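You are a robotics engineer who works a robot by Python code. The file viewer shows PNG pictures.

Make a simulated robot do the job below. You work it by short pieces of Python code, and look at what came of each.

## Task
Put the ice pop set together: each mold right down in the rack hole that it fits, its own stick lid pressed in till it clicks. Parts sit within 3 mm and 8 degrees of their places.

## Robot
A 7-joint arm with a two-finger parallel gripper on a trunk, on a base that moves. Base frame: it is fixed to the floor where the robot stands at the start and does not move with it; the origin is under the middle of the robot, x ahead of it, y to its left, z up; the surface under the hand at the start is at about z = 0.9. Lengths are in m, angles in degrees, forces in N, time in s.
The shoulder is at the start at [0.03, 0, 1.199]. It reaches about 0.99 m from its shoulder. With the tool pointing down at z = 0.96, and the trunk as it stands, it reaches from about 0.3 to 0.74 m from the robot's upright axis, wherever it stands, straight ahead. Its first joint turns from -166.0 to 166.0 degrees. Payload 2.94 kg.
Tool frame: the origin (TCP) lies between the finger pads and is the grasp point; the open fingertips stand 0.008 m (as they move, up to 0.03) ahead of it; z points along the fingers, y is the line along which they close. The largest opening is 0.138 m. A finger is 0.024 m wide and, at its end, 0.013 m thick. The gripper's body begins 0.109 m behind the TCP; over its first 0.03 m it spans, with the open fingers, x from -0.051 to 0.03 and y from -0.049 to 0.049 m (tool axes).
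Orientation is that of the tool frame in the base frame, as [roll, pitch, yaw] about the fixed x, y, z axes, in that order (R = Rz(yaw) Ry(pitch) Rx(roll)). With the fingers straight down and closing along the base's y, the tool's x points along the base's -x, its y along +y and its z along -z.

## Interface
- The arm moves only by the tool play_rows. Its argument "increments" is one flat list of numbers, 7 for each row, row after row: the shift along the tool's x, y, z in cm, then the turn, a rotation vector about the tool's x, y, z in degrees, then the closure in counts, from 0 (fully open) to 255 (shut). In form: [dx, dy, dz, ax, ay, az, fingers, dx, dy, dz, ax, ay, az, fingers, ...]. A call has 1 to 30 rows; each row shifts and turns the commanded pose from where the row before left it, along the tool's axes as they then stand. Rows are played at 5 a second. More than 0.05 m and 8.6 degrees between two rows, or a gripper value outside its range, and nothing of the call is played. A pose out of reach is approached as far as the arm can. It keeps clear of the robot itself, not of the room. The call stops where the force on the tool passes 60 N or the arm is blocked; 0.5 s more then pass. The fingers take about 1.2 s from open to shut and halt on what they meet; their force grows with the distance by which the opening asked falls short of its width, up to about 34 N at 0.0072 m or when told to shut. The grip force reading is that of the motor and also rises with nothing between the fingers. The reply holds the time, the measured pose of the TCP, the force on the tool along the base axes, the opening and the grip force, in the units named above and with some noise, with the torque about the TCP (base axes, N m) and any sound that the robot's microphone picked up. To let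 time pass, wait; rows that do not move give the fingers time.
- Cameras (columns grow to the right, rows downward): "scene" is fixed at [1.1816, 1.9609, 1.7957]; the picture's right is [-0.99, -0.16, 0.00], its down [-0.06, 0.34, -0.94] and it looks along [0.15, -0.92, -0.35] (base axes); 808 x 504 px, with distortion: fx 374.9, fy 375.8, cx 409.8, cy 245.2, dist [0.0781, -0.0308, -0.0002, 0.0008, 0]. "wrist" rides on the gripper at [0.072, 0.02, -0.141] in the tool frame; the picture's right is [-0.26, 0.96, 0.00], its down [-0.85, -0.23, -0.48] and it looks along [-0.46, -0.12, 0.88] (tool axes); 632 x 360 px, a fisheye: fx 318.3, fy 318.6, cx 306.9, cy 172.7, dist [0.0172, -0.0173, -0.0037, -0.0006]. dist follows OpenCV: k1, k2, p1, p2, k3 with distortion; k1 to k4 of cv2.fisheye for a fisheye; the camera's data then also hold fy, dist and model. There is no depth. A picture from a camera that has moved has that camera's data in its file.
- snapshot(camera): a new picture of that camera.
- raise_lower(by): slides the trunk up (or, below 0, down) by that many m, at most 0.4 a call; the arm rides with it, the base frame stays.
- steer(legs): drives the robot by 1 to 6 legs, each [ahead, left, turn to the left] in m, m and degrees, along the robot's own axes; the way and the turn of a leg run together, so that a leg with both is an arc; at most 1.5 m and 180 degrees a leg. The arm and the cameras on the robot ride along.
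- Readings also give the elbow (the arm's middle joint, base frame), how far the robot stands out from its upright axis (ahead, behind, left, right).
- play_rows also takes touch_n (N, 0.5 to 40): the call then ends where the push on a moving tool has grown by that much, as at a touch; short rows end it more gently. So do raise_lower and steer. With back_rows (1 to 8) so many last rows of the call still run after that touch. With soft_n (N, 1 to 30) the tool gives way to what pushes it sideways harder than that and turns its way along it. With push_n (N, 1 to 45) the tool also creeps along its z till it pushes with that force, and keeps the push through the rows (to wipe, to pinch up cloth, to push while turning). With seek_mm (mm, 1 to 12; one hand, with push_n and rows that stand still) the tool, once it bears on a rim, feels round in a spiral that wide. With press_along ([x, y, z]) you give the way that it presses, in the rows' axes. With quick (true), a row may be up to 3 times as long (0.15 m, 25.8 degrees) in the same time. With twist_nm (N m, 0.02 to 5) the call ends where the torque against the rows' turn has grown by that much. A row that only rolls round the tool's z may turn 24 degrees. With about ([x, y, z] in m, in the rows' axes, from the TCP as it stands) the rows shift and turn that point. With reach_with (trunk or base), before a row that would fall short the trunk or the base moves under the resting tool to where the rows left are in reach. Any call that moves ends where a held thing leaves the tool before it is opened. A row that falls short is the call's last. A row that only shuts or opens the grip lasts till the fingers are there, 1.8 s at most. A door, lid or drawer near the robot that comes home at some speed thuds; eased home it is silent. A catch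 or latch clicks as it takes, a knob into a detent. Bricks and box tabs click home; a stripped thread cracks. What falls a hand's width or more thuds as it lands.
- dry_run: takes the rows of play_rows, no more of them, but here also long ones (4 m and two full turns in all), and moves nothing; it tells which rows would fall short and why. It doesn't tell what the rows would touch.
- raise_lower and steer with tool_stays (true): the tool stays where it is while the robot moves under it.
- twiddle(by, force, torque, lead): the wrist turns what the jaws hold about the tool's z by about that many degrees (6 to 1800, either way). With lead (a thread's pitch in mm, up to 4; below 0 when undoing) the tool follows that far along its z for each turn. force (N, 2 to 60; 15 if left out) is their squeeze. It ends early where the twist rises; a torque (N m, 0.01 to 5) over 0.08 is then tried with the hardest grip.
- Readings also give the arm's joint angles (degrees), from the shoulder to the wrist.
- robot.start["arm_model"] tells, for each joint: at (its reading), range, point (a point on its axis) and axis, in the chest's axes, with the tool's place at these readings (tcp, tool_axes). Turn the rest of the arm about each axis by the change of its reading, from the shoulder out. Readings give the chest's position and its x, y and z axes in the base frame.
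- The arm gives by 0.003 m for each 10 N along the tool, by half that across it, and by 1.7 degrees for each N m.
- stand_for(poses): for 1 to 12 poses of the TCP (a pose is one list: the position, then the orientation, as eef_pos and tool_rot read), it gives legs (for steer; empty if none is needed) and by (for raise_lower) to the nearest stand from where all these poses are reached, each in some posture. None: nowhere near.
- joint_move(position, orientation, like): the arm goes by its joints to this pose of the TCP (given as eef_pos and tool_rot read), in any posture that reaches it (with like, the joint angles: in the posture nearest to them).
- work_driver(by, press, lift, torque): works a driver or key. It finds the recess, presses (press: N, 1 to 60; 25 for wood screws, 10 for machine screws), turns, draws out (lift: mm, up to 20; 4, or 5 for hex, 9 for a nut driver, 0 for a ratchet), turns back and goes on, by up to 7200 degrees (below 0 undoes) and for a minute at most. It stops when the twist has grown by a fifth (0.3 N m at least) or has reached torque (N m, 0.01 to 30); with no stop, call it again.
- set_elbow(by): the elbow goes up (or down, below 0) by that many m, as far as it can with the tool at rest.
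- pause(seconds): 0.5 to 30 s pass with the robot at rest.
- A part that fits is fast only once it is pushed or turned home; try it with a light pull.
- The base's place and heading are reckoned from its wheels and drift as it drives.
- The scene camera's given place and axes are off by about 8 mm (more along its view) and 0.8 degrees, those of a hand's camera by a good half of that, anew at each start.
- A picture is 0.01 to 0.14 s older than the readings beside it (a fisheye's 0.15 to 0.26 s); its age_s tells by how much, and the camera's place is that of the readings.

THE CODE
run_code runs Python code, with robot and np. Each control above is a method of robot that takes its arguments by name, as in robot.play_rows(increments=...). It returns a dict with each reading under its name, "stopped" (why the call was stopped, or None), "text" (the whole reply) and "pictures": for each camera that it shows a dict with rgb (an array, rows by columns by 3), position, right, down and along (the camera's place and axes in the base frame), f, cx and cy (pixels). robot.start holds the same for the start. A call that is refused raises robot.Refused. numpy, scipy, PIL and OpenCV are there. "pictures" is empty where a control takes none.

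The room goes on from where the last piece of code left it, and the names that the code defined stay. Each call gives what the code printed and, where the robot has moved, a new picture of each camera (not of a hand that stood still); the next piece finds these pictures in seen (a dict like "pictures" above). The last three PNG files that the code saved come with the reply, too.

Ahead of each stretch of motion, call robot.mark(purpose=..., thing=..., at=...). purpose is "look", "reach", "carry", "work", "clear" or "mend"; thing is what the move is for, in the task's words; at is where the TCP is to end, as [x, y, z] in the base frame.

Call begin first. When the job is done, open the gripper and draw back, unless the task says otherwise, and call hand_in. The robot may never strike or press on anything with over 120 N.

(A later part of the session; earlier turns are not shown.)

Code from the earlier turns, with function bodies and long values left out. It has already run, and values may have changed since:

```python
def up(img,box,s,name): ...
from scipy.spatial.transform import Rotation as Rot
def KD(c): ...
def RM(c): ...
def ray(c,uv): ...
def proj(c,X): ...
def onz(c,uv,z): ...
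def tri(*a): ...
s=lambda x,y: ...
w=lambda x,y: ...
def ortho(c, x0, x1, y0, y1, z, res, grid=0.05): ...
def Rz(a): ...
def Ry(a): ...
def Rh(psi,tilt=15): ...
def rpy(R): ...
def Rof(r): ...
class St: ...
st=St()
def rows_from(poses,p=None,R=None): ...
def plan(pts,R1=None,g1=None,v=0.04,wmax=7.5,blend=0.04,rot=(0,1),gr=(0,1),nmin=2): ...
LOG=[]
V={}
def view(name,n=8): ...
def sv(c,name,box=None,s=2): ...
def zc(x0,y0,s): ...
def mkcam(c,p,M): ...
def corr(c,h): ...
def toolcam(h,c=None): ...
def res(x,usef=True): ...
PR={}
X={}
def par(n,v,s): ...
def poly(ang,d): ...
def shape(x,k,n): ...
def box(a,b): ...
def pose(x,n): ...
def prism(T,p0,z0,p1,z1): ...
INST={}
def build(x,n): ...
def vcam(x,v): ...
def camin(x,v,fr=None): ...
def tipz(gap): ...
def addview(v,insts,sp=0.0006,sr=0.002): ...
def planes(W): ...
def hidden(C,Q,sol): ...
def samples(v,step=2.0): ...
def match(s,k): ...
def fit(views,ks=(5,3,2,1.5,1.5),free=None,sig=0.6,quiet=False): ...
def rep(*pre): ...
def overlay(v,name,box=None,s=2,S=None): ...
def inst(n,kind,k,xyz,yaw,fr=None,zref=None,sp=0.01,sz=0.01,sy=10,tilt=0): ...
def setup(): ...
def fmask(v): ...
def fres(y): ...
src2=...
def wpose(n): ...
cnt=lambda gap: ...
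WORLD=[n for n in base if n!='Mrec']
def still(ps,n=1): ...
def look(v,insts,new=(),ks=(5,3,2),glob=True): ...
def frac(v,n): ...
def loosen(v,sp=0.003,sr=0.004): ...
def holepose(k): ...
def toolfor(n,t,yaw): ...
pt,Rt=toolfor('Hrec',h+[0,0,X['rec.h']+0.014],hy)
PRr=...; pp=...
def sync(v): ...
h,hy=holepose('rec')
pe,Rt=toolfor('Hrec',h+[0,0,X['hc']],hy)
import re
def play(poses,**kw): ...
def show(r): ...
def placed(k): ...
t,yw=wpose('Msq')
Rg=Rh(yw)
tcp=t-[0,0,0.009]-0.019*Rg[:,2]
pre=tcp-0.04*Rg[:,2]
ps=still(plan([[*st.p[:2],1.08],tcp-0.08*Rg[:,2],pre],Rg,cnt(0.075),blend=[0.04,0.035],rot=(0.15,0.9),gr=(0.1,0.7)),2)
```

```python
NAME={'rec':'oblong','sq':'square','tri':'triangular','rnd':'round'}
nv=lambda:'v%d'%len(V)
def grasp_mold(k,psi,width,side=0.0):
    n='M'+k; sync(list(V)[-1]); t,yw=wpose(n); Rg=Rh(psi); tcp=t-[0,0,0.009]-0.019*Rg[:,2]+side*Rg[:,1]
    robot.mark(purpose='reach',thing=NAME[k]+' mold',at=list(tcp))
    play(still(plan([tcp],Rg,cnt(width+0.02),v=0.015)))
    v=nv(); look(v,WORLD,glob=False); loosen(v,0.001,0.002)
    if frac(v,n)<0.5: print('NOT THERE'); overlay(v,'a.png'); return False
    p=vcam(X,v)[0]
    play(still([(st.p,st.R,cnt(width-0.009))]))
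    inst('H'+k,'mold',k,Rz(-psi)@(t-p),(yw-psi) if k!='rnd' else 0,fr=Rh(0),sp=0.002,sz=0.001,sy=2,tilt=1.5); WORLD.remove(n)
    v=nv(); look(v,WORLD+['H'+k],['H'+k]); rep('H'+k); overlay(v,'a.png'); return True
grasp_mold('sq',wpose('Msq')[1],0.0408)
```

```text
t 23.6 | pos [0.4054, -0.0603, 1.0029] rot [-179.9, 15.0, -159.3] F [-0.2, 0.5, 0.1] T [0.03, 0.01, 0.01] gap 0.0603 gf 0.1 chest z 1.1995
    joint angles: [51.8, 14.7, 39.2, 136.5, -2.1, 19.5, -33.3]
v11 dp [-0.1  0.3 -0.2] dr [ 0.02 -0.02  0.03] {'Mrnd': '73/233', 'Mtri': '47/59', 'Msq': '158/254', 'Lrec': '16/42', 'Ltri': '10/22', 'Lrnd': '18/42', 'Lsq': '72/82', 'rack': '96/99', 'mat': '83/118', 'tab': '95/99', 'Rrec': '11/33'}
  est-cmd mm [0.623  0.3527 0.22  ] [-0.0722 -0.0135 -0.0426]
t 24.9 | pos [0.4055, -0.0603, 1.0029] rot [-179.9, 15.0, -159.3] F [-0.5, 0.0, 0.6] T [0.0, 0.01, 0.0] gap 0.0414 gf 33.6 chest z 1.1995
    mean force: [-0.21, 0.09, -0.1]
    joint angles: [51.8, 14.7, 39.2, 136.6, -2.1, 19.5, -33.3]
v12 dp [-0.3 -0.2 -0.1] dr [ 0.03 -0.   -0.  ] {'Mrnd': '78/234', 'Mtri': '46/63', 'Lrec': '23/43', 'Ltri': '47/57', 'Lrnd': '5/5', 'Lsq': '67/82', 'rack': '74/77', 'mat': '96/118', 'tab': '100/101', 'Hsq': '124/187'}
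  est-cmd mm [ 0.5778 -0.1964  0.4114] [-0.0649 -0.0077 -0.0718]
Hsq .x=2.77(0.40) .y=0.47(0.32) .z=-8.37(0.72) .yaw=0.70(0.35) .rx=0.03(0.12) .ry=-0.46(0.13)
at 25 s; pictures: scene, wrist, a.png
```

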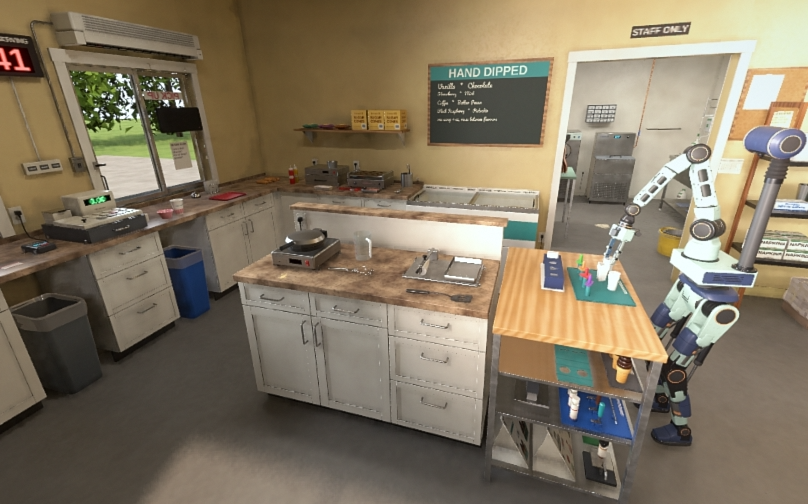

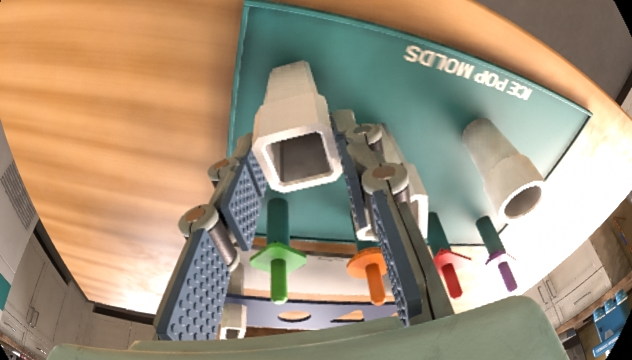

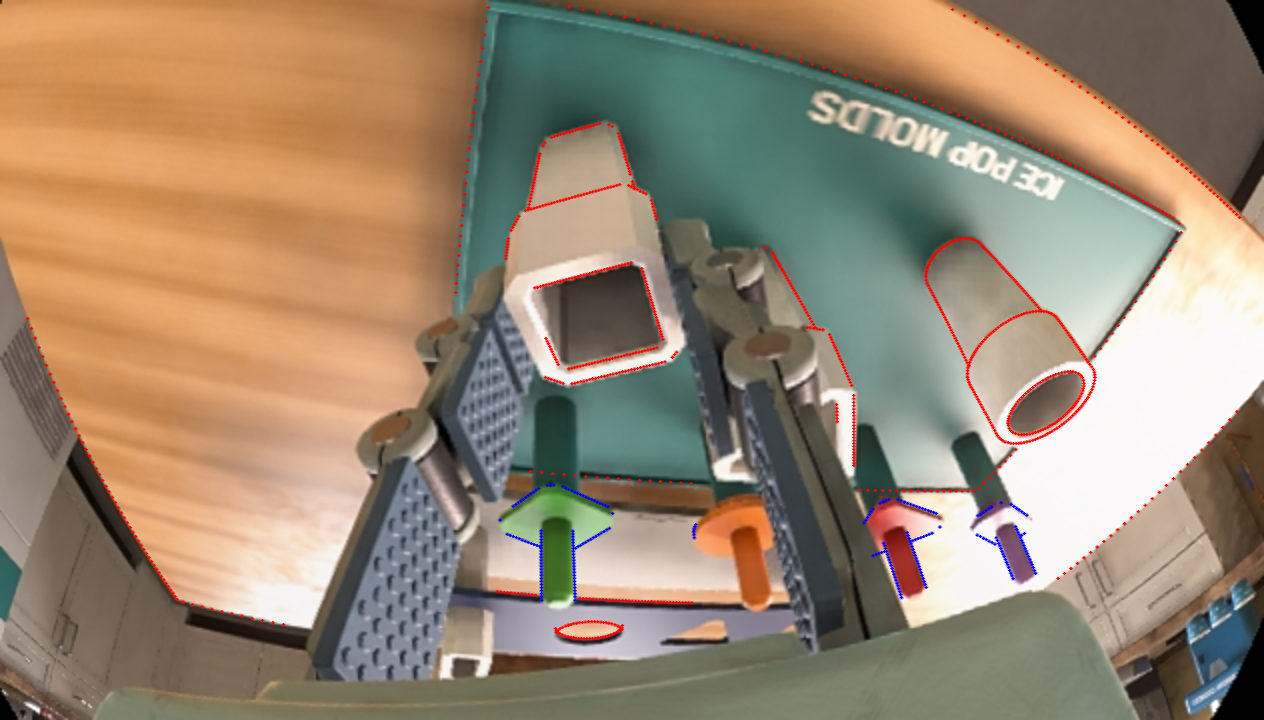

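```python
def carry_mold(k,dyaw=0):
    n='H'+k; h,hy=holepose(k); pt,Rt=toolfor(n,h+[0,0,X[k+'.h']+0.014],hy+dyaw); pe,_=toolfor(n,h+[0,0,X['hc']],hy+dyaw)
    sync(list(V)[-1])
    ps=still(plan([[*st.p[:2],1.135],[*pt[:2],1.135],pt],Rt,blend=[0.06,0.045],rot=(0.2,0.85)),2)
    d=robot.dry_run(increments=rows_from(ps+[(pe,Rt,st.g)]))['text']; print(pt,rpy(Rt),len(ps),d)
    if 'every row' not in d: return
    robot.mark(purpose='carry',thing=NAME[k]+' mold',at=list(pe))
    play(ps); v=nv(); look(v,WORLD+[n]); rep(n,'rack'); overlay(v,'a.png')
    h,hy=holepose(k); print('off mm',(vcam(X,v)[0]-toolfor(n,h+[0,0,X['hc']],hy+dyaw)[0])*1e3)
carry_mold('sq')
```

```text
[0.7157 0.1166 1.0777] [-179.9649   14.5419  170.08  ] 17 every row is in reach
t 28.5 | pos [0.7157, 0.1139, 1.078] rot [179.9, 14.7, 169.8] F [0.1, -0.8, 0.6] T [-0.01, 0.0, -0.02] gap 0.0414 gf 33.8 chest z 1.1995
    mean force: [-0.07, -0.15, -0.74]
    joint angles: [4.5, 50.9, 32.6, 60.8, -34.8, 62.9, 38.1]
v13 dp [-0.4  0.4  0.3] dr [ 0.02 -0.02  0.02] {'Lsq': '39/42', 'rack': '472/487', 'mat': '21/26', 'tab': '98/98', 'Rrec': '85/106', 'Hsq': '107/188'}
  est-cmd mm [-0.9236 -2.0211  1.2284] [ 0.1214 -0.0845 -0.2236]
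Hsq .x=2.71(0.37) .y=0.50(0.30) .z=-8.30(0.71) .yaw=0.73(0.26) .rx=0.03(0.10) .ry=-0.51(0.11)
rack .x=699.71(0.33) .y=0.97(0.33) .z=967.64(0.75) .yaw=-9.25(0.06) .a=44.90(0.08) .b=160.33(0.20) .t=4.82(0.13)
off mm [-1.119  -1.9019 74.665 ]
at 29 s; pictures: scene, wrist, a.png
```

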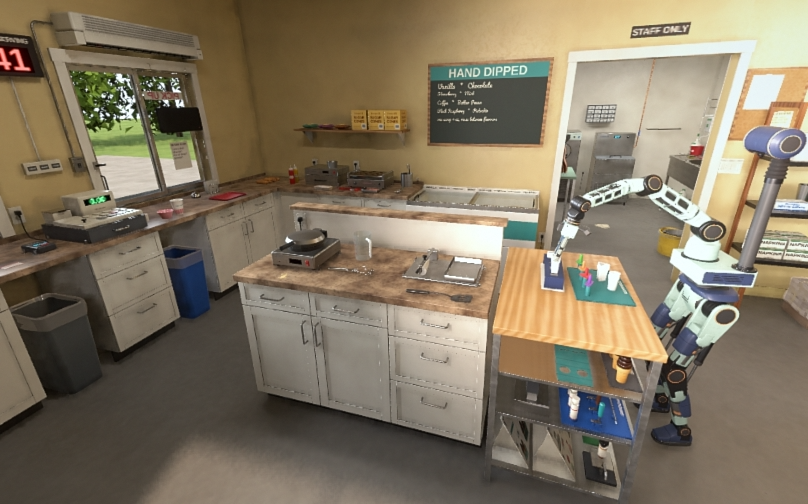

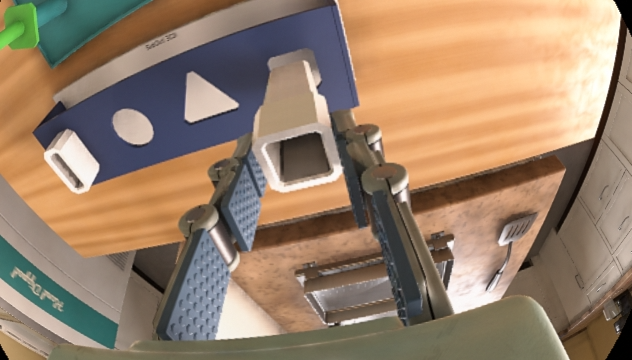

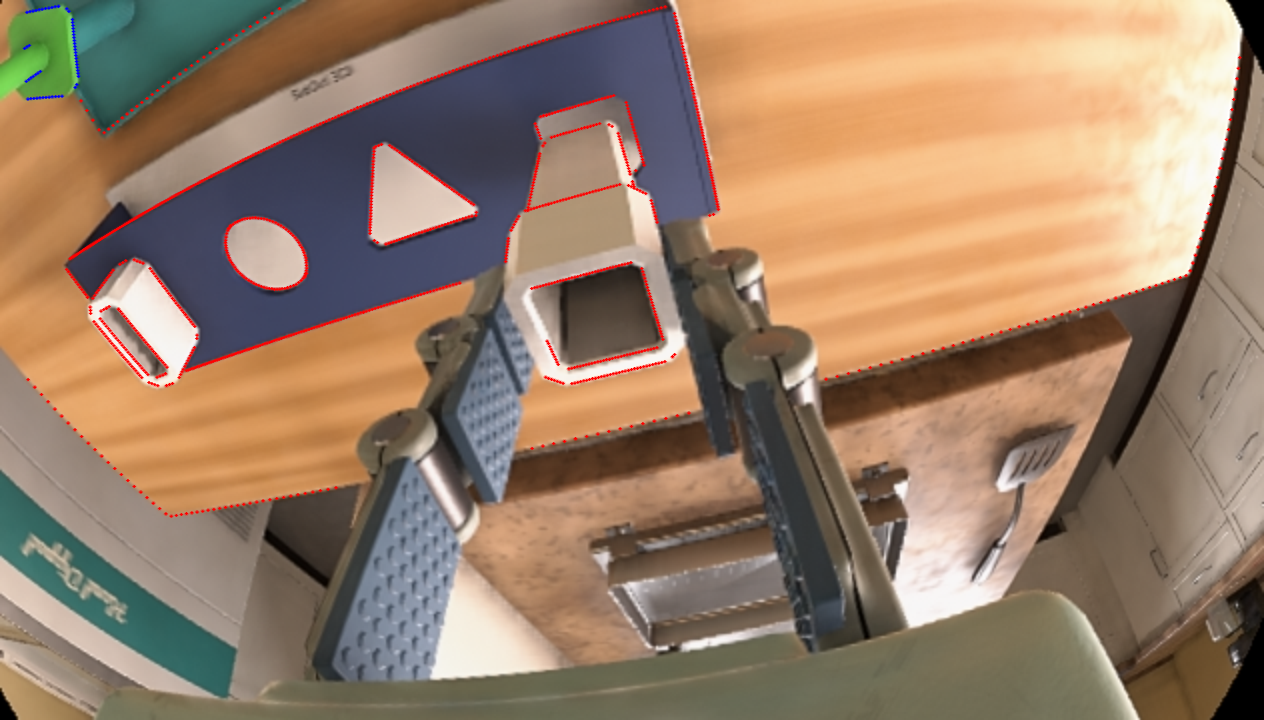

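```python
def insert_mold(k,dyaw=0):
    n='H'+k; sync(list(V)[-1]); h,hy=holepose(k); pe,Rt=toolfor(n,h+[0,0,X['hc']],hy+dyaw)
    ps=plan([[*pe[:2],st.p[2]-0.012],pe-[0,0,0.004]],Rt,v=0.006,blend=0.004,rot=(0,0.2))
    play(ps,touch_n=5); v=nv()
    look(v,WORLD+[n]); print('off seat mm',(vcam(X,v)[0]-pe)*1e3); overlay(v,'a.png')
insert_mold('sq')
```

```text
t 32.4 | pos [0.7163, 0.1156, 1.0065] rot [179.9, 14.7, 169.9] F [0.8, 0.3, 1.2] T [-0.04, 0.0, 0.04] gap 0.0414 gf 33.4 chest z 1.1994
    joint angles: [3.5, 54.8, 29.5, 65.0, -36.2, 54.8, 40.8]
    stopped in row 16: the force on the tool changed by as much as was asked; the commanded pose now lies on the row's line, as far along as the tool got
v14 dp [-0.9  0.5  0.5] dr [-0.13 -0.02  0.01] {'Lrnd': '35/38', 'rack': '423/435', 'mat': '34/36', 'tab': '83/83', 'Rrec': '108/121', 'Hsq': '106/145'}
  est-cmd mm [-0.9749  1.2227  0.7795] [ 0.0086 -0.1231 -0.0903]
off seat mm [-0.5767  0.3257  3.0271]
at 32 s; pictures: scene, wrist, a.png
```

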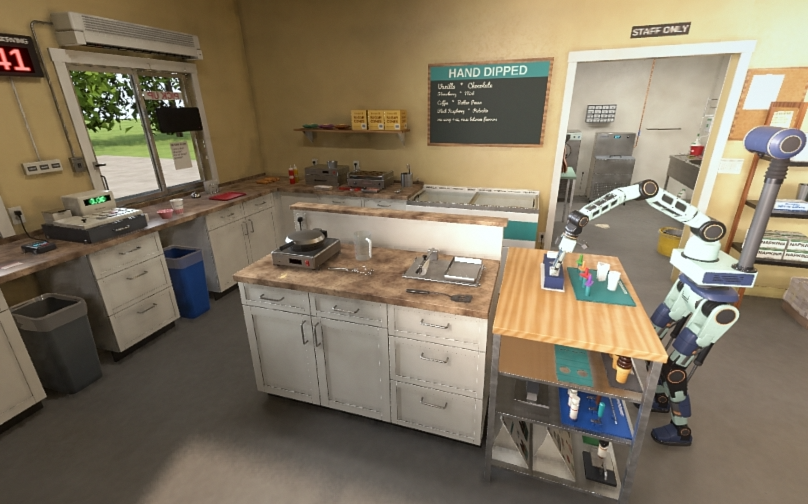

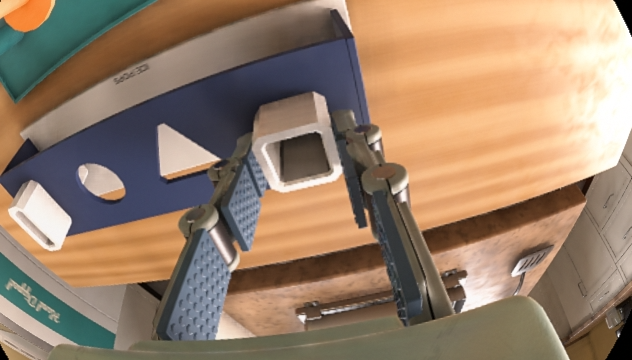

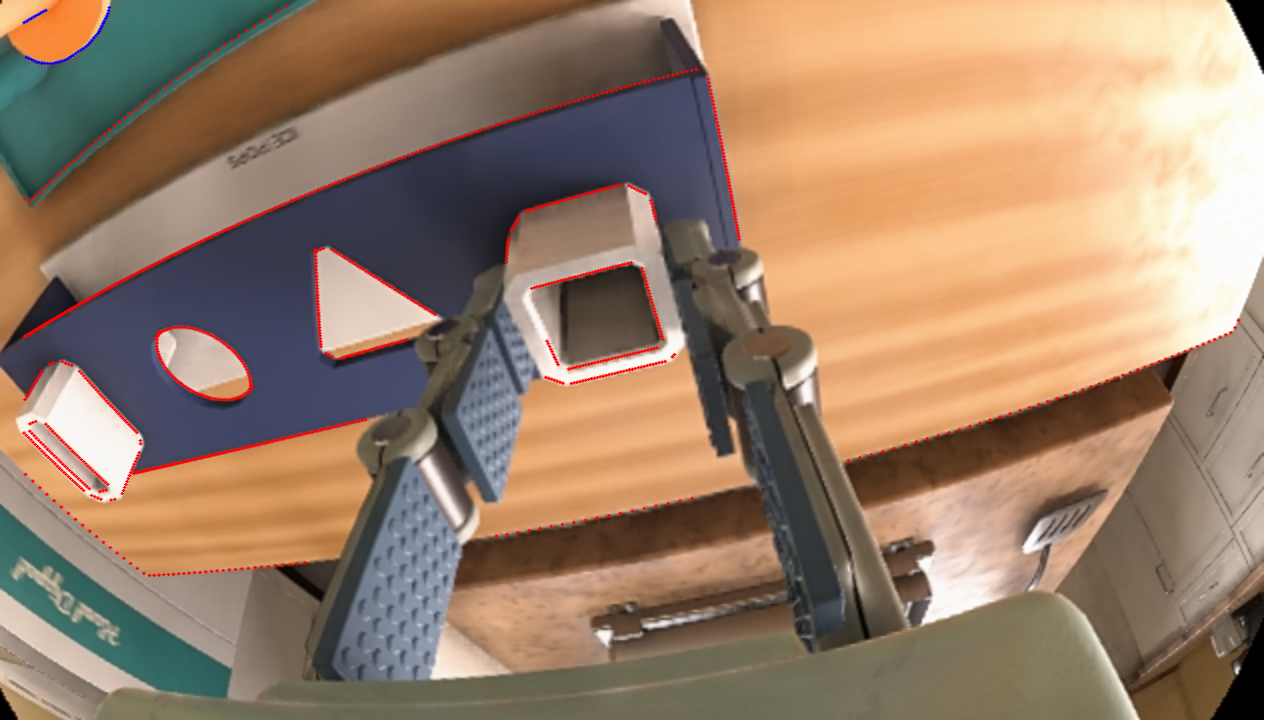

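```python
def heldworld(n,v):
    p,R,_,_=vcam(X,v); Ro,to=pose(X,n); fr=INST[n][2]; return p+R@fr.T@to,rpy(R@fr.T@Ro)
print(heldworld('Hrec','v9'),heldworld('Hsq','v14'),holepose('rec'),holepose('sq'))
print(heldworld('Hrec','v7'),heldworld('Hsq','v12'))
rep('Rrec','hc','z','rack','Hsq','Hrec','H.','bias')
sv(V['v14'],'a.png',(220,60,380,210),6)
```

```text
(array([ 0.6807, -0.1143,  0.9972]), array([-0.1564, -0.0505, -9.5154])) (array([0.7181, 0.1169, 0.9989]), array([-0.0092, -0.2048, -9.4387])) (array([ 0.6812, -0.1145,  0.9677]), np.float64(-9.279908313838474)) (array([0.7188, 0.1165, 0.9677]), np.float64(-9.279908313838474))
(array([0.4756, 0.181 , 0.9929]), array([ -0.696 ,   0.2205, -79.9698])) (array([ 0.4067, -0.0592,  0.9949]), array([-0.0652, -0.5423, 21.2723]))
Rrec .x=681.14(0.41) .y=-114.56(0.40) .z=996.48(0.74) .yaw=-9.26(0.46) .rx=-1.30(0.38) .ry=-0.00(0.32)
hc =28.34(0.09)
z m=992.55(0.73) l=971.88(0.74)
rack .x=699.86(0.32) .y=0.82(0.32) .z=967.65(0.74) .yaw=-9.28(0.06) .a=44.93(0.07) .b=160.39(0.18) .t=4.81(0.12)
Hsq .x=2.78(0.35) .y=0.53(0.29) .z=-8.32(0.71) .yaw=0.63(0.21) .rx=-0.00(0.10) .ry=-0.59(0.11)
Hrec .x=2.58(0.35) .y=0.83(0.29) .z=-9.41(0.74) .yaw=-0.65(0.14) .rx=-0.67(0.08) .ry=0.28(0.14)
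H. p0=3.59(0.34) r0=-0.45(0.04) p1=-0.26(0.51) r1=0.27(0.05) p2=5.94(0.60) r2=-0.25(0.05)
bias .white=0.71(0.06) .inner=-0.58(0.06) .lid=-0.07(0.07) .rack=-0.03(0.05) .hole=0.08(0.05) .mat=0.31(0.11) .tab=-0.03(0.11)
at 32 s; pictures: a.png
```

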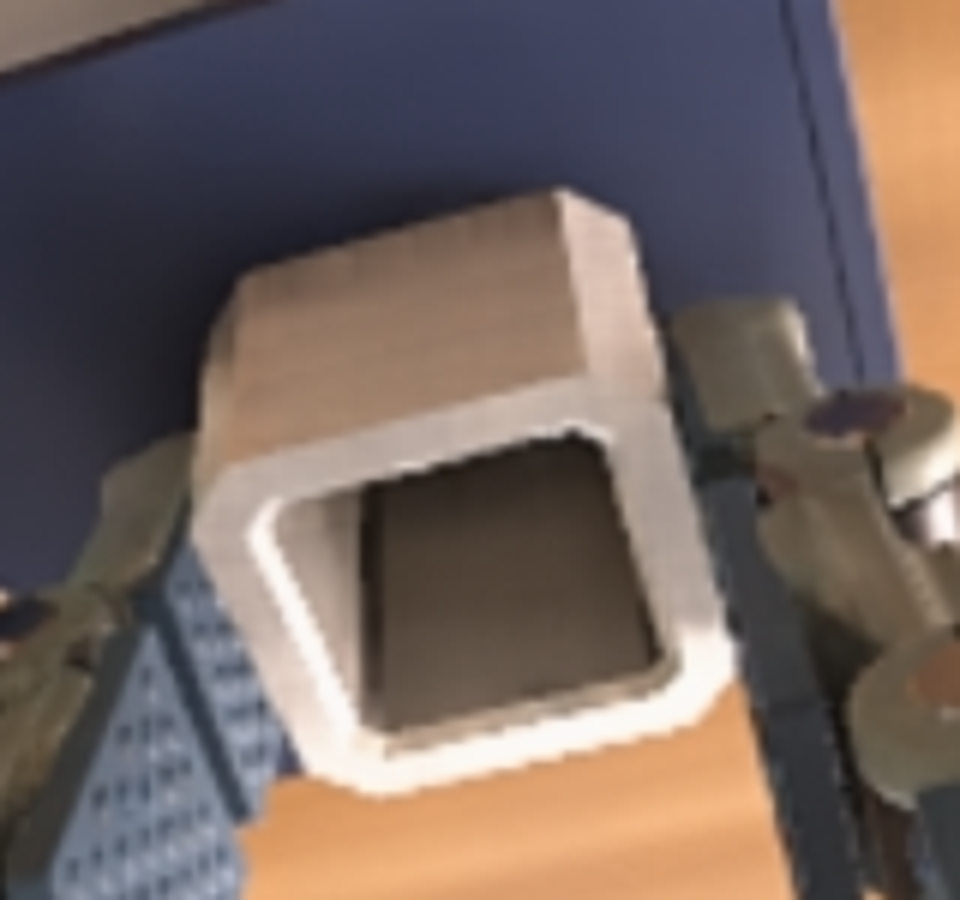

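```python
_match=match
def match(s,k):
    s=_match(s,k)
    if s['cl']=='inner': s['w']=s['w']*0.31
    return s
def release_to(k,opening,tcp,Rg,gap,thing,zt=1.08,what=' mold',back=0.04):
    sync(list(V)[-1])
    robot.mark(purpose='clear',thing=NAME[k]+what,at=[*st.p[:2],zt])
    play([(st.p,st.R,cnt(opening))])
    ps=still(plan([[*st.p[:2],zt],tcp+(zt-tcp[2])/Rg[2,2]*Rg[:,2],tcp-back*Rg[:,2]],Rg,cnt(gap),blend=[0.04,0.035],rot=(0.15,0.9),gr=(0.1,0.7)),2)
    d=robot.dry_run(increments=rows_from(ps))['text']; print(len(ps),d)
    if 'every row' not in d: return
    robot.mark(purpose='reach',thing=thing,at=list(tcp))
    play(ps); v=nv(); look(v,WORLD); overlay(v,'a.png')
placed('sq')
t,yw=wpose('Mrnd'); Rg=Rh(-9.3); release_to('sq',0.054,t-[0,0,0.009]-0.019*Rg[:,2],Rg,0.08,'round mold'); rep('Mrnd','Rsq','Rrec','z')
```

```text
t 33.0 | pos [0.7162, 0.1155, 1.0064] rot [179.9, 14.7, 169.9] F [-0.4, -1.1, 0.3] T [0.02, 0.03, 0.01] gap 0.0537 gf 0.1 chest z 1.1995
    mean force: [-0.12, 0.01, 0.23]
    joint angles: [3.6, 54.7, 29.4, 65.1, -36.3, 54.7, 40.8]
14 every row is in reach
t 35.9 | pos [0.4288, 0.125, 1.0396] rot [179.9, 15.0, 170.5] F [-0.7, 0.3, 0.3] T [0.03, 0.01, 0.03] gap 0.0797 gf 0.1 chest z 1.1995
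    mean force: [0.68, 0.13, -0.53]
    joint angles: [9.1, 13.1, 34.3, 128.5, -30.7, 31.3, 58.3]
v15 dp [-0.6 -0.7 -0.6] dr [ 0.    0.04 -0.04] {'Mrnd': '184/271', 'Mtri': '52/61', 'Ltri': '73/87', 'Lrnd': '72/92', 'rack': '226/232', 'mat': '62/101', 'tab': '106/106', 'Rrec': '33/53', 'Rsq': '25/62'}
  est-cmd mm [ 1.4202  1.5092 -1.6142] [ 0.0544  0.0821 -0.1959]
Mrnd .x=441.22(0.31) .y=120.01(0.32) .z=0.08(0.07) .yaw=0.00(0.01)
Rsq .x=719.23(1.79) .y=116.97(0.62) .z=997.57(1.08) .yaw=-9.00(1.80) .rx=-0.08(0.95) .ry=-0.12(0.78)
Rrec .x=680.83(0.42) .y=-114.37(0.41) .z=996.92(0.72) .yaw=-8.87(0.48) .rx=-1.21(0.42) .ry=-0.34(0.36)
z m=993.01(0.71) l=972.04(0.72)
at 36 s; pictures: scene, wrist, a.png
```

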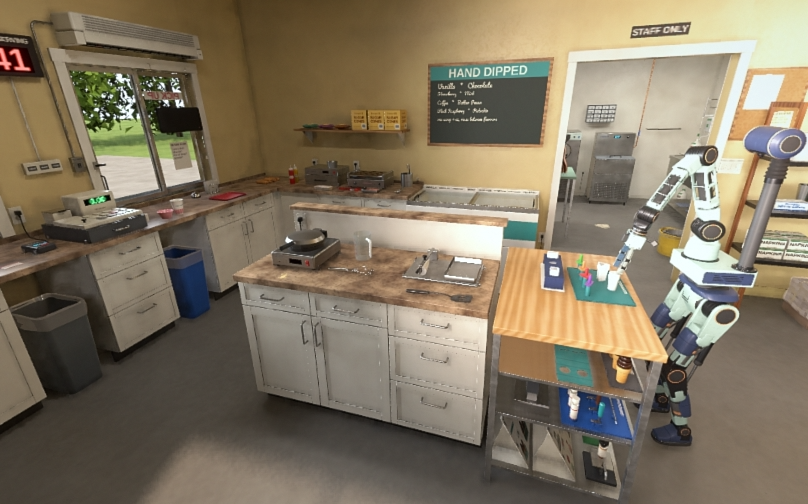

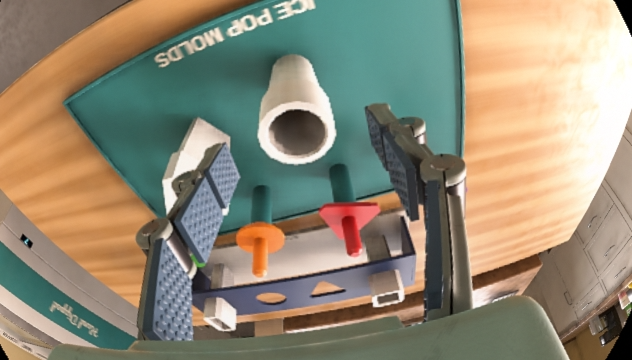

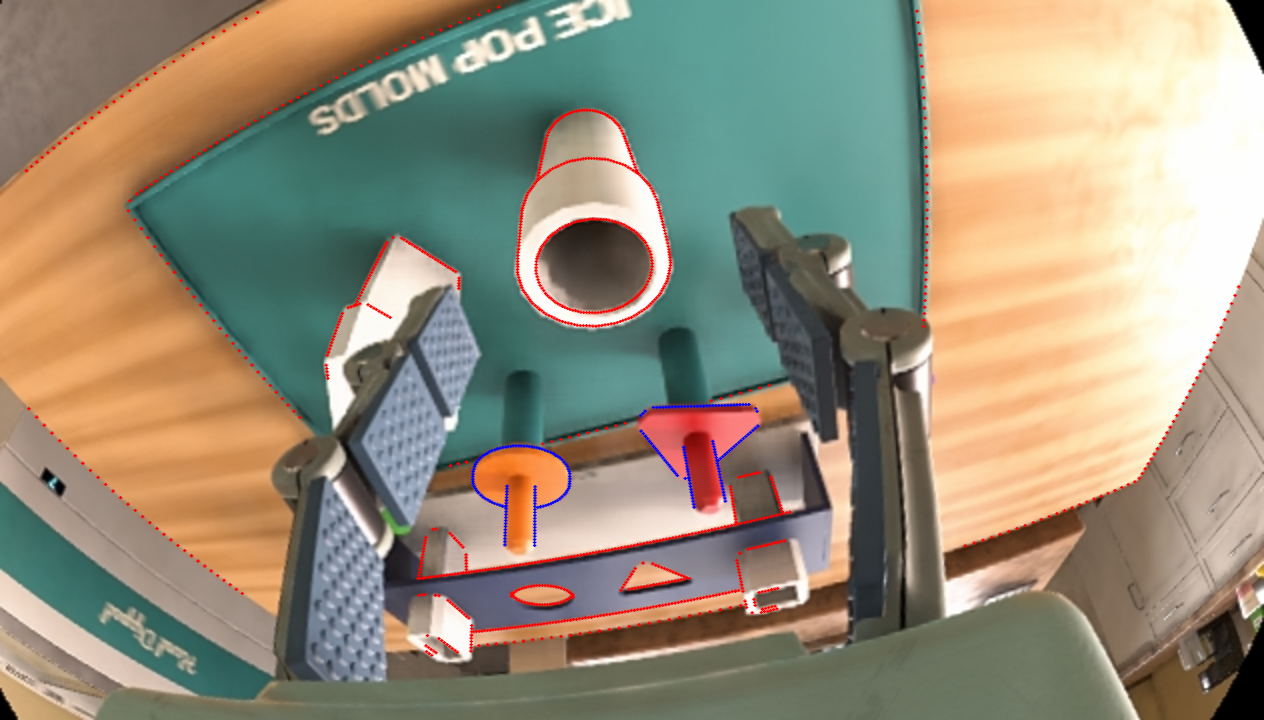

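```python
def grasp_mold(k,psi,width,side=0.0):
    n='M'+k; sync(list(V)[-1]); t,yw=wpose(n); Rg=Rh(psi); tcp=t-[0,0,0.009]-0.019*Rg[:,2]+side*Rg[:,1]
    robot.mark(purpose='reach',thing=NAME[k]+' mold',at=list(tcp))
    play(still(plan([tcp],Rg,cnt(width+0.02),v=0.015)))
    v=nv(); look(v,WORLD,glob=False); loosen(v,0.001,0.002)
    if frac(v,n)<0.4: print('NOT THERE'); overlay(v,'a.png'); return False
    p=vcam(X,v)[0]
    r=play(still([(st.p,st.R,cnt(width-0.009))]))
    inst('H'+k,'mold',k,Rz(-psi)@(t-p),(yw-psi) if k!='rnd' else 0,fr=Rh(0),sp=0.001,sz=0.0002,sy=2,tilt=1.5); WORLD.remove(n)
    v=nv(); look(v,WORLD+['H'+k],['H'+k]); rep('H'+k); overlay(v,'b.png'); return abs(r['finger_gap']-width)<0.004 and r['finger_force']>20
if grasp_mold('rnd',-9.3,0.048): carry_mold('rnd')
```

```text
t 37.1 | pos [0.4364, 0.1207, 1.0024] rot [179.9, 14.9, 170.5] F [0.1, 0.2, -0.6] T [-0.01, 0.0, 0.04] gap 0.0697 gf 0.0 chest z 1.1995
    joint angles: [6.5, 19.0, 30.9, 128.7, -40.2, 27.4, 66.3]
v16 dp [-0.   0.1  2.6] dr [-0.1  -0.03 -0.08] {'Mrnd': '177/322', 'Mtri': '56/64', 'Lrec': '32/38', 'Ltri': '70/93', 'Lrnd': '68/101', 'rack': '126/131', 'mat': '69/125', 'tab': '76/81', 'Rrec': '11/16', 'Rsq': '2/23'}
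  est-cmd mm [-0.1569 -0.2154  2.5254] [ 0.0422  0.0955 -0.218 ]
t 38.0 | pos [0.4364, 0.1206, 1.0026] rot [179.9, 14.9, 170.5] F [-0.5, 0.0, -0.6] T [-0.01, 0.03, -0.01] gap 0.0484 gf 29.3 chest z 1.1994
    mean force: [0.01, -0.27, 0.24]
    joint angles: [6.5, 19.0, 30.9, 128.7, -40.2, 27.4, 66.3]
v17 dp [0.8 0.4 0.6] dr [-0.02  0.   -0.05] {'Mtri': '82/116', 'Lrec': '66/78', 'Ltri': '36/50', 'Lrnd': '57/78', 'rack': '109/112', 'mat': '61/124', 'tab': '80/87', 'Hrnd': '178/265'}
  est-cmd mm [0.642  0.0157 0.7801] [ 0.1246  0.1187 -0.1906]
Hrnd .x=4.60(0.37) .y=0.47(0.29) .z=-11.84(0.19) .yaw=-0.00(0.01) .rx=-0.30(0.10) .ry=-0.26(0.15)
[ 0.6891 -0.0373  1.0819] [179.6919  14.7348 170.6488] 15 every row is in reach
t 41.1 | pos [0.6878, -0.0389, 1.0839] rot [179.6, 15.0, 170.6] F [-0.3, 0.2, 0.3] T [0.03, -0.02, 0.02] gap 0.0484 gf 29.8 chest z 1.1993
    mean force: [-0.37, -0.1, -1.2]
    joint angles: [20.4, 42.4, 29.5, 74.4, -26.7, 54.3, 22.6]
v18 dp [ 0.1  0.  -0.2] dr [ 0.04 -0.01 -0.06] {'rack': '359/373', 'tab': '87/87', 'Rrec': '124/141', 'Rsq': '103/131', 'Hrnd': '161/267'}
  est-cmd mm [-1.1388 -1.0066  2.221 ] [ 0.037  -0.2392 -0.1277]
Hrnd .x=4.58(0.34) .y=0.44(0.28) .z=-11.83(0.19) .yaw=-0.00(0.01) .rx=-0.29(0.08) .ry=-0.32(0.14)
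rack .x=699.84(0.31) .y=0.79(0.30) .z=967.34(0.39) .yaw=-9.28(0.05) .a=44.97(0.07) .b=160.49(0.17) .t=4.86(0.11)
off mm [-1.1143 -1.0077 75.4272]
at 41 s; pictures: scene, wrist, b.png, a.png
```

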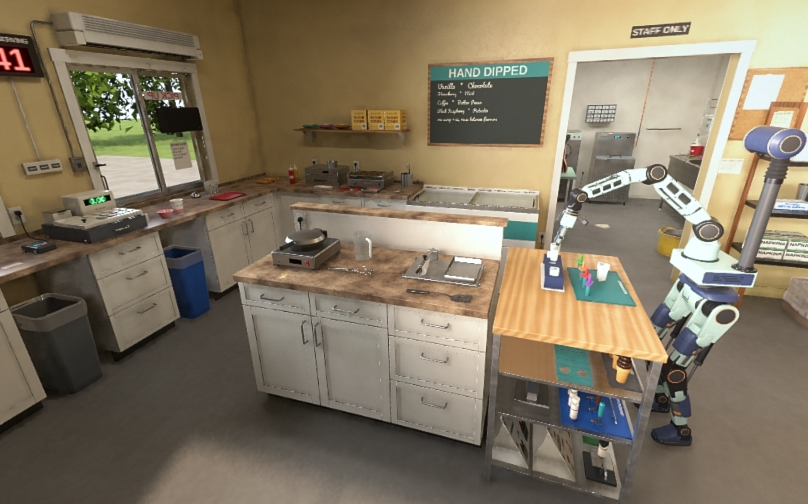

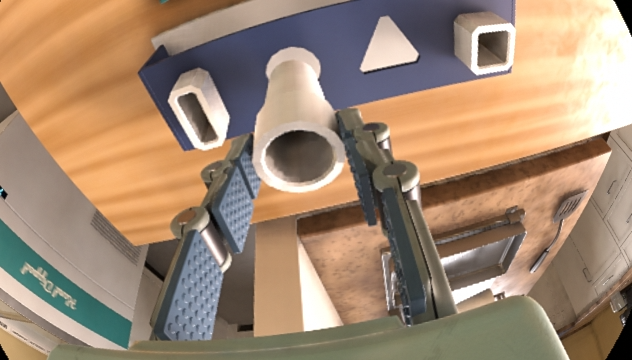

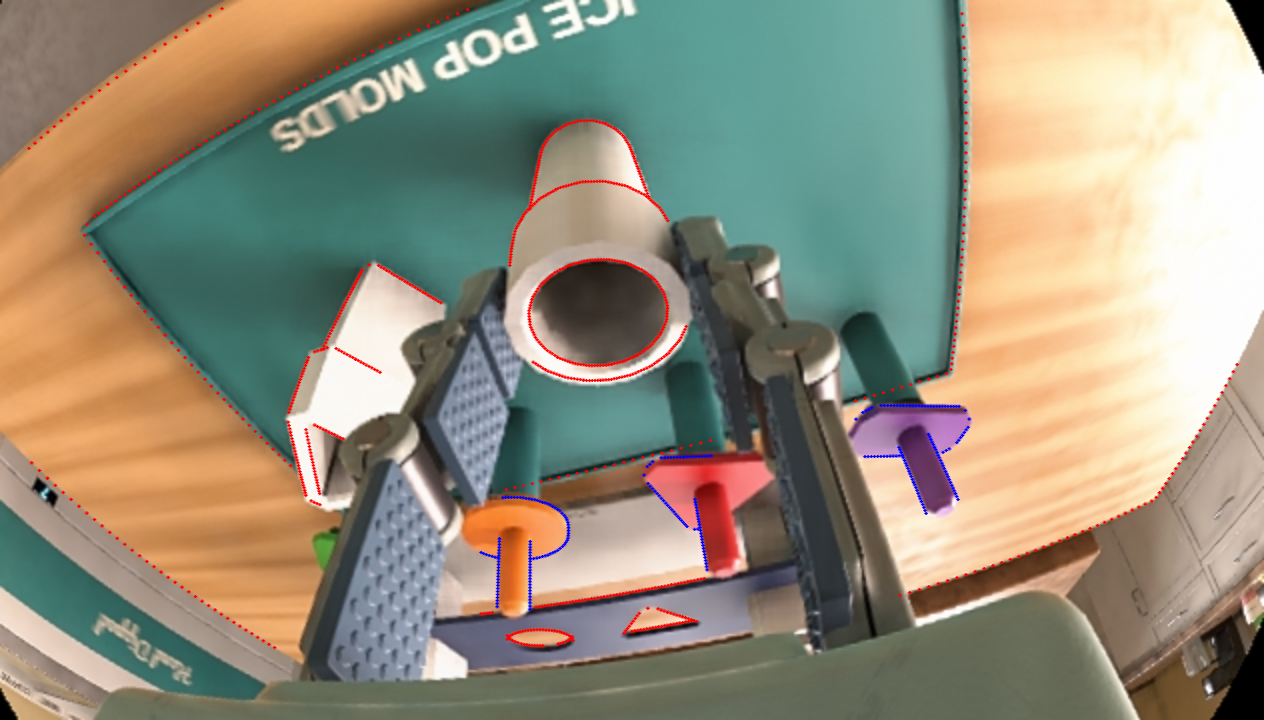

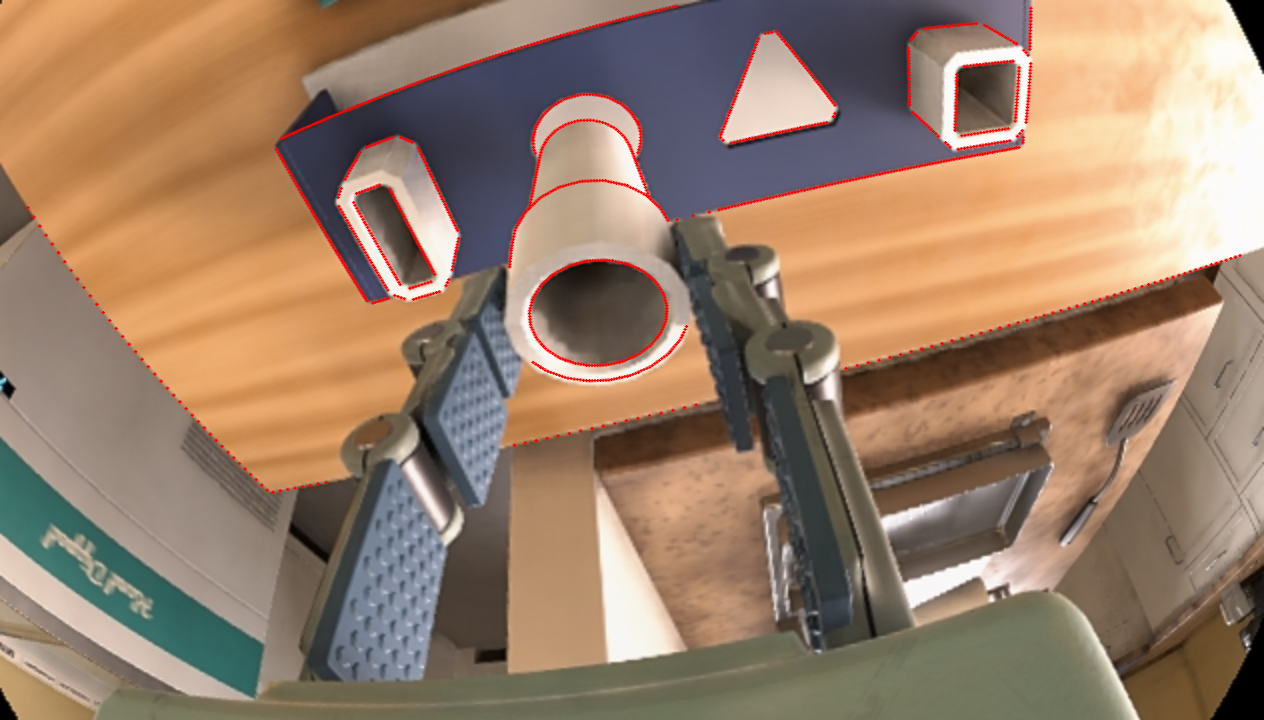

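```python
loosen('v16'); 
def tiez(hn,wn,v):
    PR[hn+'.z']=(wpose(wn)[0][2]-V[v]['p'][2],0.002); fit(list(V),ks=(1.5,),quiet=True)
    PR[hn+'.z']=(wpose(wn)[0][2]-vcam(X,v)[0][2],0.0003); fit(list(V),ks=(1.5,),quiet=True)
tiez('Hrnd','Mrnd','v17'); rep('Hrnd','z','Rsq','Rrec','rack')
insert_mold('rnd'); print(heldworld('Hrnd',list(V)[-1]))
```

```text
Hrnd .x=4.18(0.35) .y=0.54(0.28) .z=-9.46(0.28) .yaw=-0.00(0.01) .rx=-0.32(0.08) .ry=-0.49(0.14)
z m=995.21(0.42) l=973.56(0.43)
Rsq .x=719.10(0.39) .y=116.60(0.36) .z=999.61(0.51) .yaw=-9.94(0.58) .rx=0.17(0.49) .ry=-0.19(0.45)
Rrec .x=681.17(0.36) .y=-114.68(0.36) .z=999.18(0.44) .yaw=-9.28(0.27) .rx=-0.34(0.28) .ry=-0.18(0.27)
rack .x=699.75(0.31) .y=0.81(0.30) .z=969.39(0.43) .yaw=-9.30(0.05) .a=44.94(0.07) .b=160.43(0.17) .t=4.87(0.11)
t 45.3 | pos [0.6891, -0.0373, 1.0059] rot [179.7, 14.6, 170.5] F [-0.2, 0.4, 1.0] T [0.01, -0.04, 0.03] gap 0.0484 gf 29.9 chest z 1.2
    joint angles: [19.6, 48.2, 27.9, 77.5, -30.7, 46.6, 25.9]
    stopped in row 16: the force on the tool changed by as much as was asked; the commanded pose now lies on the row's line, as far along as the tool got
v19 dp [0.1 0.1 0.4] dr [-0.04  0.01 -0.01] {'rack': '441/456', 'mat': '8/10', 'tab': '79/80', 'Rrec': '80/130', 'Rsq': '109/169', 'Hrnd': '96/148'}
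  est-cmd mm [ 0.2116 -0.0688  1.4546] [-0.1092 -0.0231 -0.1352]
off seat mm [-0.0046  0.1123 -1.3044]
(array([ 0.6929, -0.0372,  0.998 ]), array([-0.2227, -0.3531, -9.4305]))
at 45 s; pictures: scene, wrist, a.png
```

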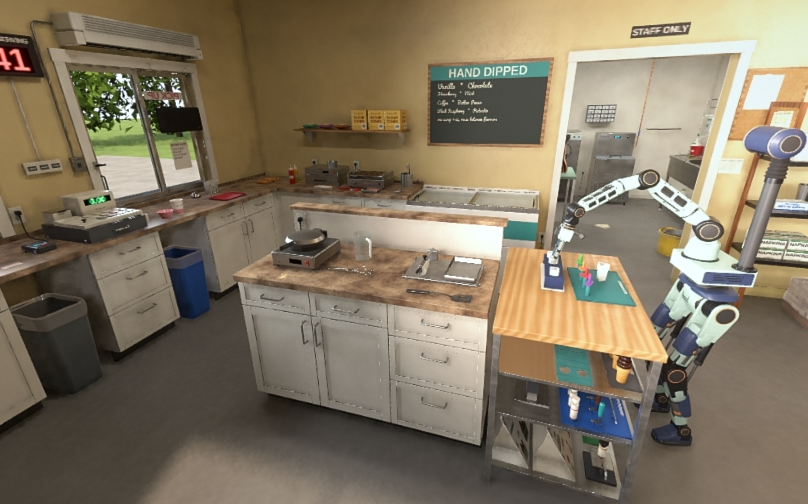

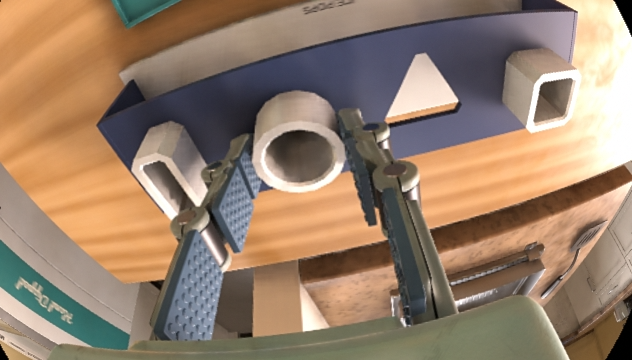

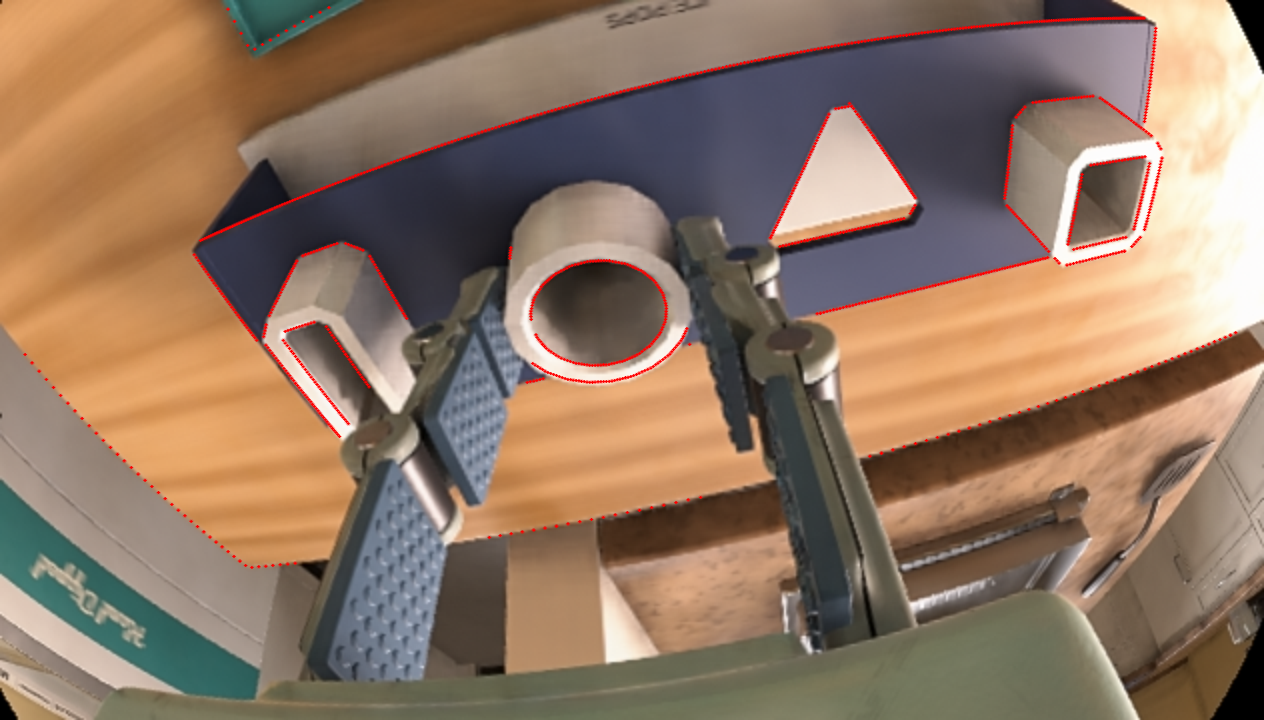

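```python
LIN=[]
exec(src2.replace("            HN=[","""            for co,val,sg in LIN:
                qs=[q for q in co if q in ix]
                if qs:
                    li=[ix[q] for q in qs]; jv=np.array([co[q] for q in qs],float); A[np.ix_(li,li)]+=np.outer(jv,jv)/sg**2; g[li]+=jv*(sum(co[q]*X[q] for q in co)-val)/sg**2
            HN=["""))
def tiez(hn,wn,v,sg=0.0002):
    PR[hn+'.z']=(PR[hn+'.z'][0],0.01); LIN.append(({hn+'.z':1,INST[wn][3]:-1,wn+'.z':-1,v+'.p2':1},-V[v]['p'][2],sg))
tiez('Hrnd','Mrnd','v17');tiez('Hsq','Msq','v12');tiez('Hrec','Mrec3','v7')
fit(list(V),ks=(2,1.5,1.5),quiet=True); rep('H.','z','rack','tri.','Mtri')
placed('rnd')
t,yw=wpose('Mtri'); a_,c_=X['tri.out.a'],X['tri.out.c']; wtri=3*a_-c_; side=(a_-(2*a_-c_))/2; print(wtri,side)
Rg=Rh(yw+30); release_to('rnd',0.060,t-[0,0,0.009]-0.019*Rg[:,2]+side*Rg[:,1],Rg,0.08,'triangular mold'); rep('Mtri','tri.','Rrnd','z')
```

```text
H. p0=3.64(0.31) r0=-0.46(0.03) p1=0.32(0.65) r1=0.25(0.04) p2=5.25(0.76) r2=-0.23(0.05)
z m=994.49(0.97) l=972.76(0.97)
rack .x=699.79(0.30) .y=0.76(0.29) .z=968.59(0.97) .yaw=-9.29(0.05) .a=44.95(0.06) .b=160.39(0.16) .t=4.86(0.11)
tri. out.a=19.66(0.07) out.c=8.33(0.15) body.a=16.57(0.16) body.c=4.91(0.40) bot.a=13.79(0.17) bot.c=4.81(0.42) lid.a=19.50(0.08) lid.c=8.06(0.18) hole.a=17.12(0.04) hole.c=5.70(0.11) in.a=14.44(0.20) in.c=2.00(2.00) h=89.65(0.26) hx=0.03(0.04) hy=39.09(0.07)
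Mtri .x=463.06(0.30) .y=16.45(0.31) .z=-0.07(0.07) .yaw=-7.22(0.16)
0.05065511518972 -0.005666283723832344
t 45.9 | pos [0.6884, -0.0367, 1.0082] rot [179.8, 14.6, 170.5] F [-0.2, 0.0, -1.0] T [0.0, 0.0, -0.01] gap 0.0601 gf 0.1 chest z 1.1999
    mean force: [0.26, -0.25, -0.16]
    joint angles: [19.5, 47.9, 27.8, 77.9, -30.7, 46.4, 26.1]
13 every row is in reach
t 48.6 | pos [0.4516, 0.005, 1.0417] rot [179.9, 14.8, -157.5] F [0.2, 0.3, 1.0] T [-0.01, 0.04, -0.01] gap 0.0791 gf 0.1 chest z 1.2003
    mean force: [0.57, -0.11, -0.7]
    joint angles: [49.7, 16.8, 51.2, 128.1, -14.9, 28.1, -11.4]
v20 dp [-0.4  0.1  0. ] dr [ 0.02 -0.05  0.06] {'Mtri': '187/259', 'Lrec': '8/17', 'Ltri': '34/41', 'Lrnd': '95/108', 'rack': '156/176', 'mat': '93/94', 'tab': '82/109', 'Rsq': '43/89', 'Rrnd': '87/139'}
  est-cmd mm [-0.0004 -0.1471 -0.8054] [ 0.0548  0.1393 -0.2207]
Mtri .x=463.12(0.29) .y=16.54(0.29) .z=-0.06(0.07) .yaw=-7.24(0.12)
tri. out.a=19.64(0.06) out.c=8.25(0.13) body.a=16.57(0.14) body.c=4.91(0.37) bot.a=13.77(0.14) bot.c=4.72(0.34) lid.a=19.50(0.08) lid.c=8.10(0.17) hole.a=17.12(0.04) hole.c=5.70(0.11) in.a=14.50(0.15) in.c=2.00(2.00) h=89.70(0.24) hx=0.03(0.04) hy=39.10(0.07)
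Rrnd .x=693.18(1.24) .y=-37.35(0.38) .z=998.66(1.08) .yaw=-9.29(0.01) .rx=-0.38(0.62) .ry=-0.59(0.56)
z m=994.53(0.92) l=972.83(0.92)
at 49 s; pictures: scene, wrist, a.png
```

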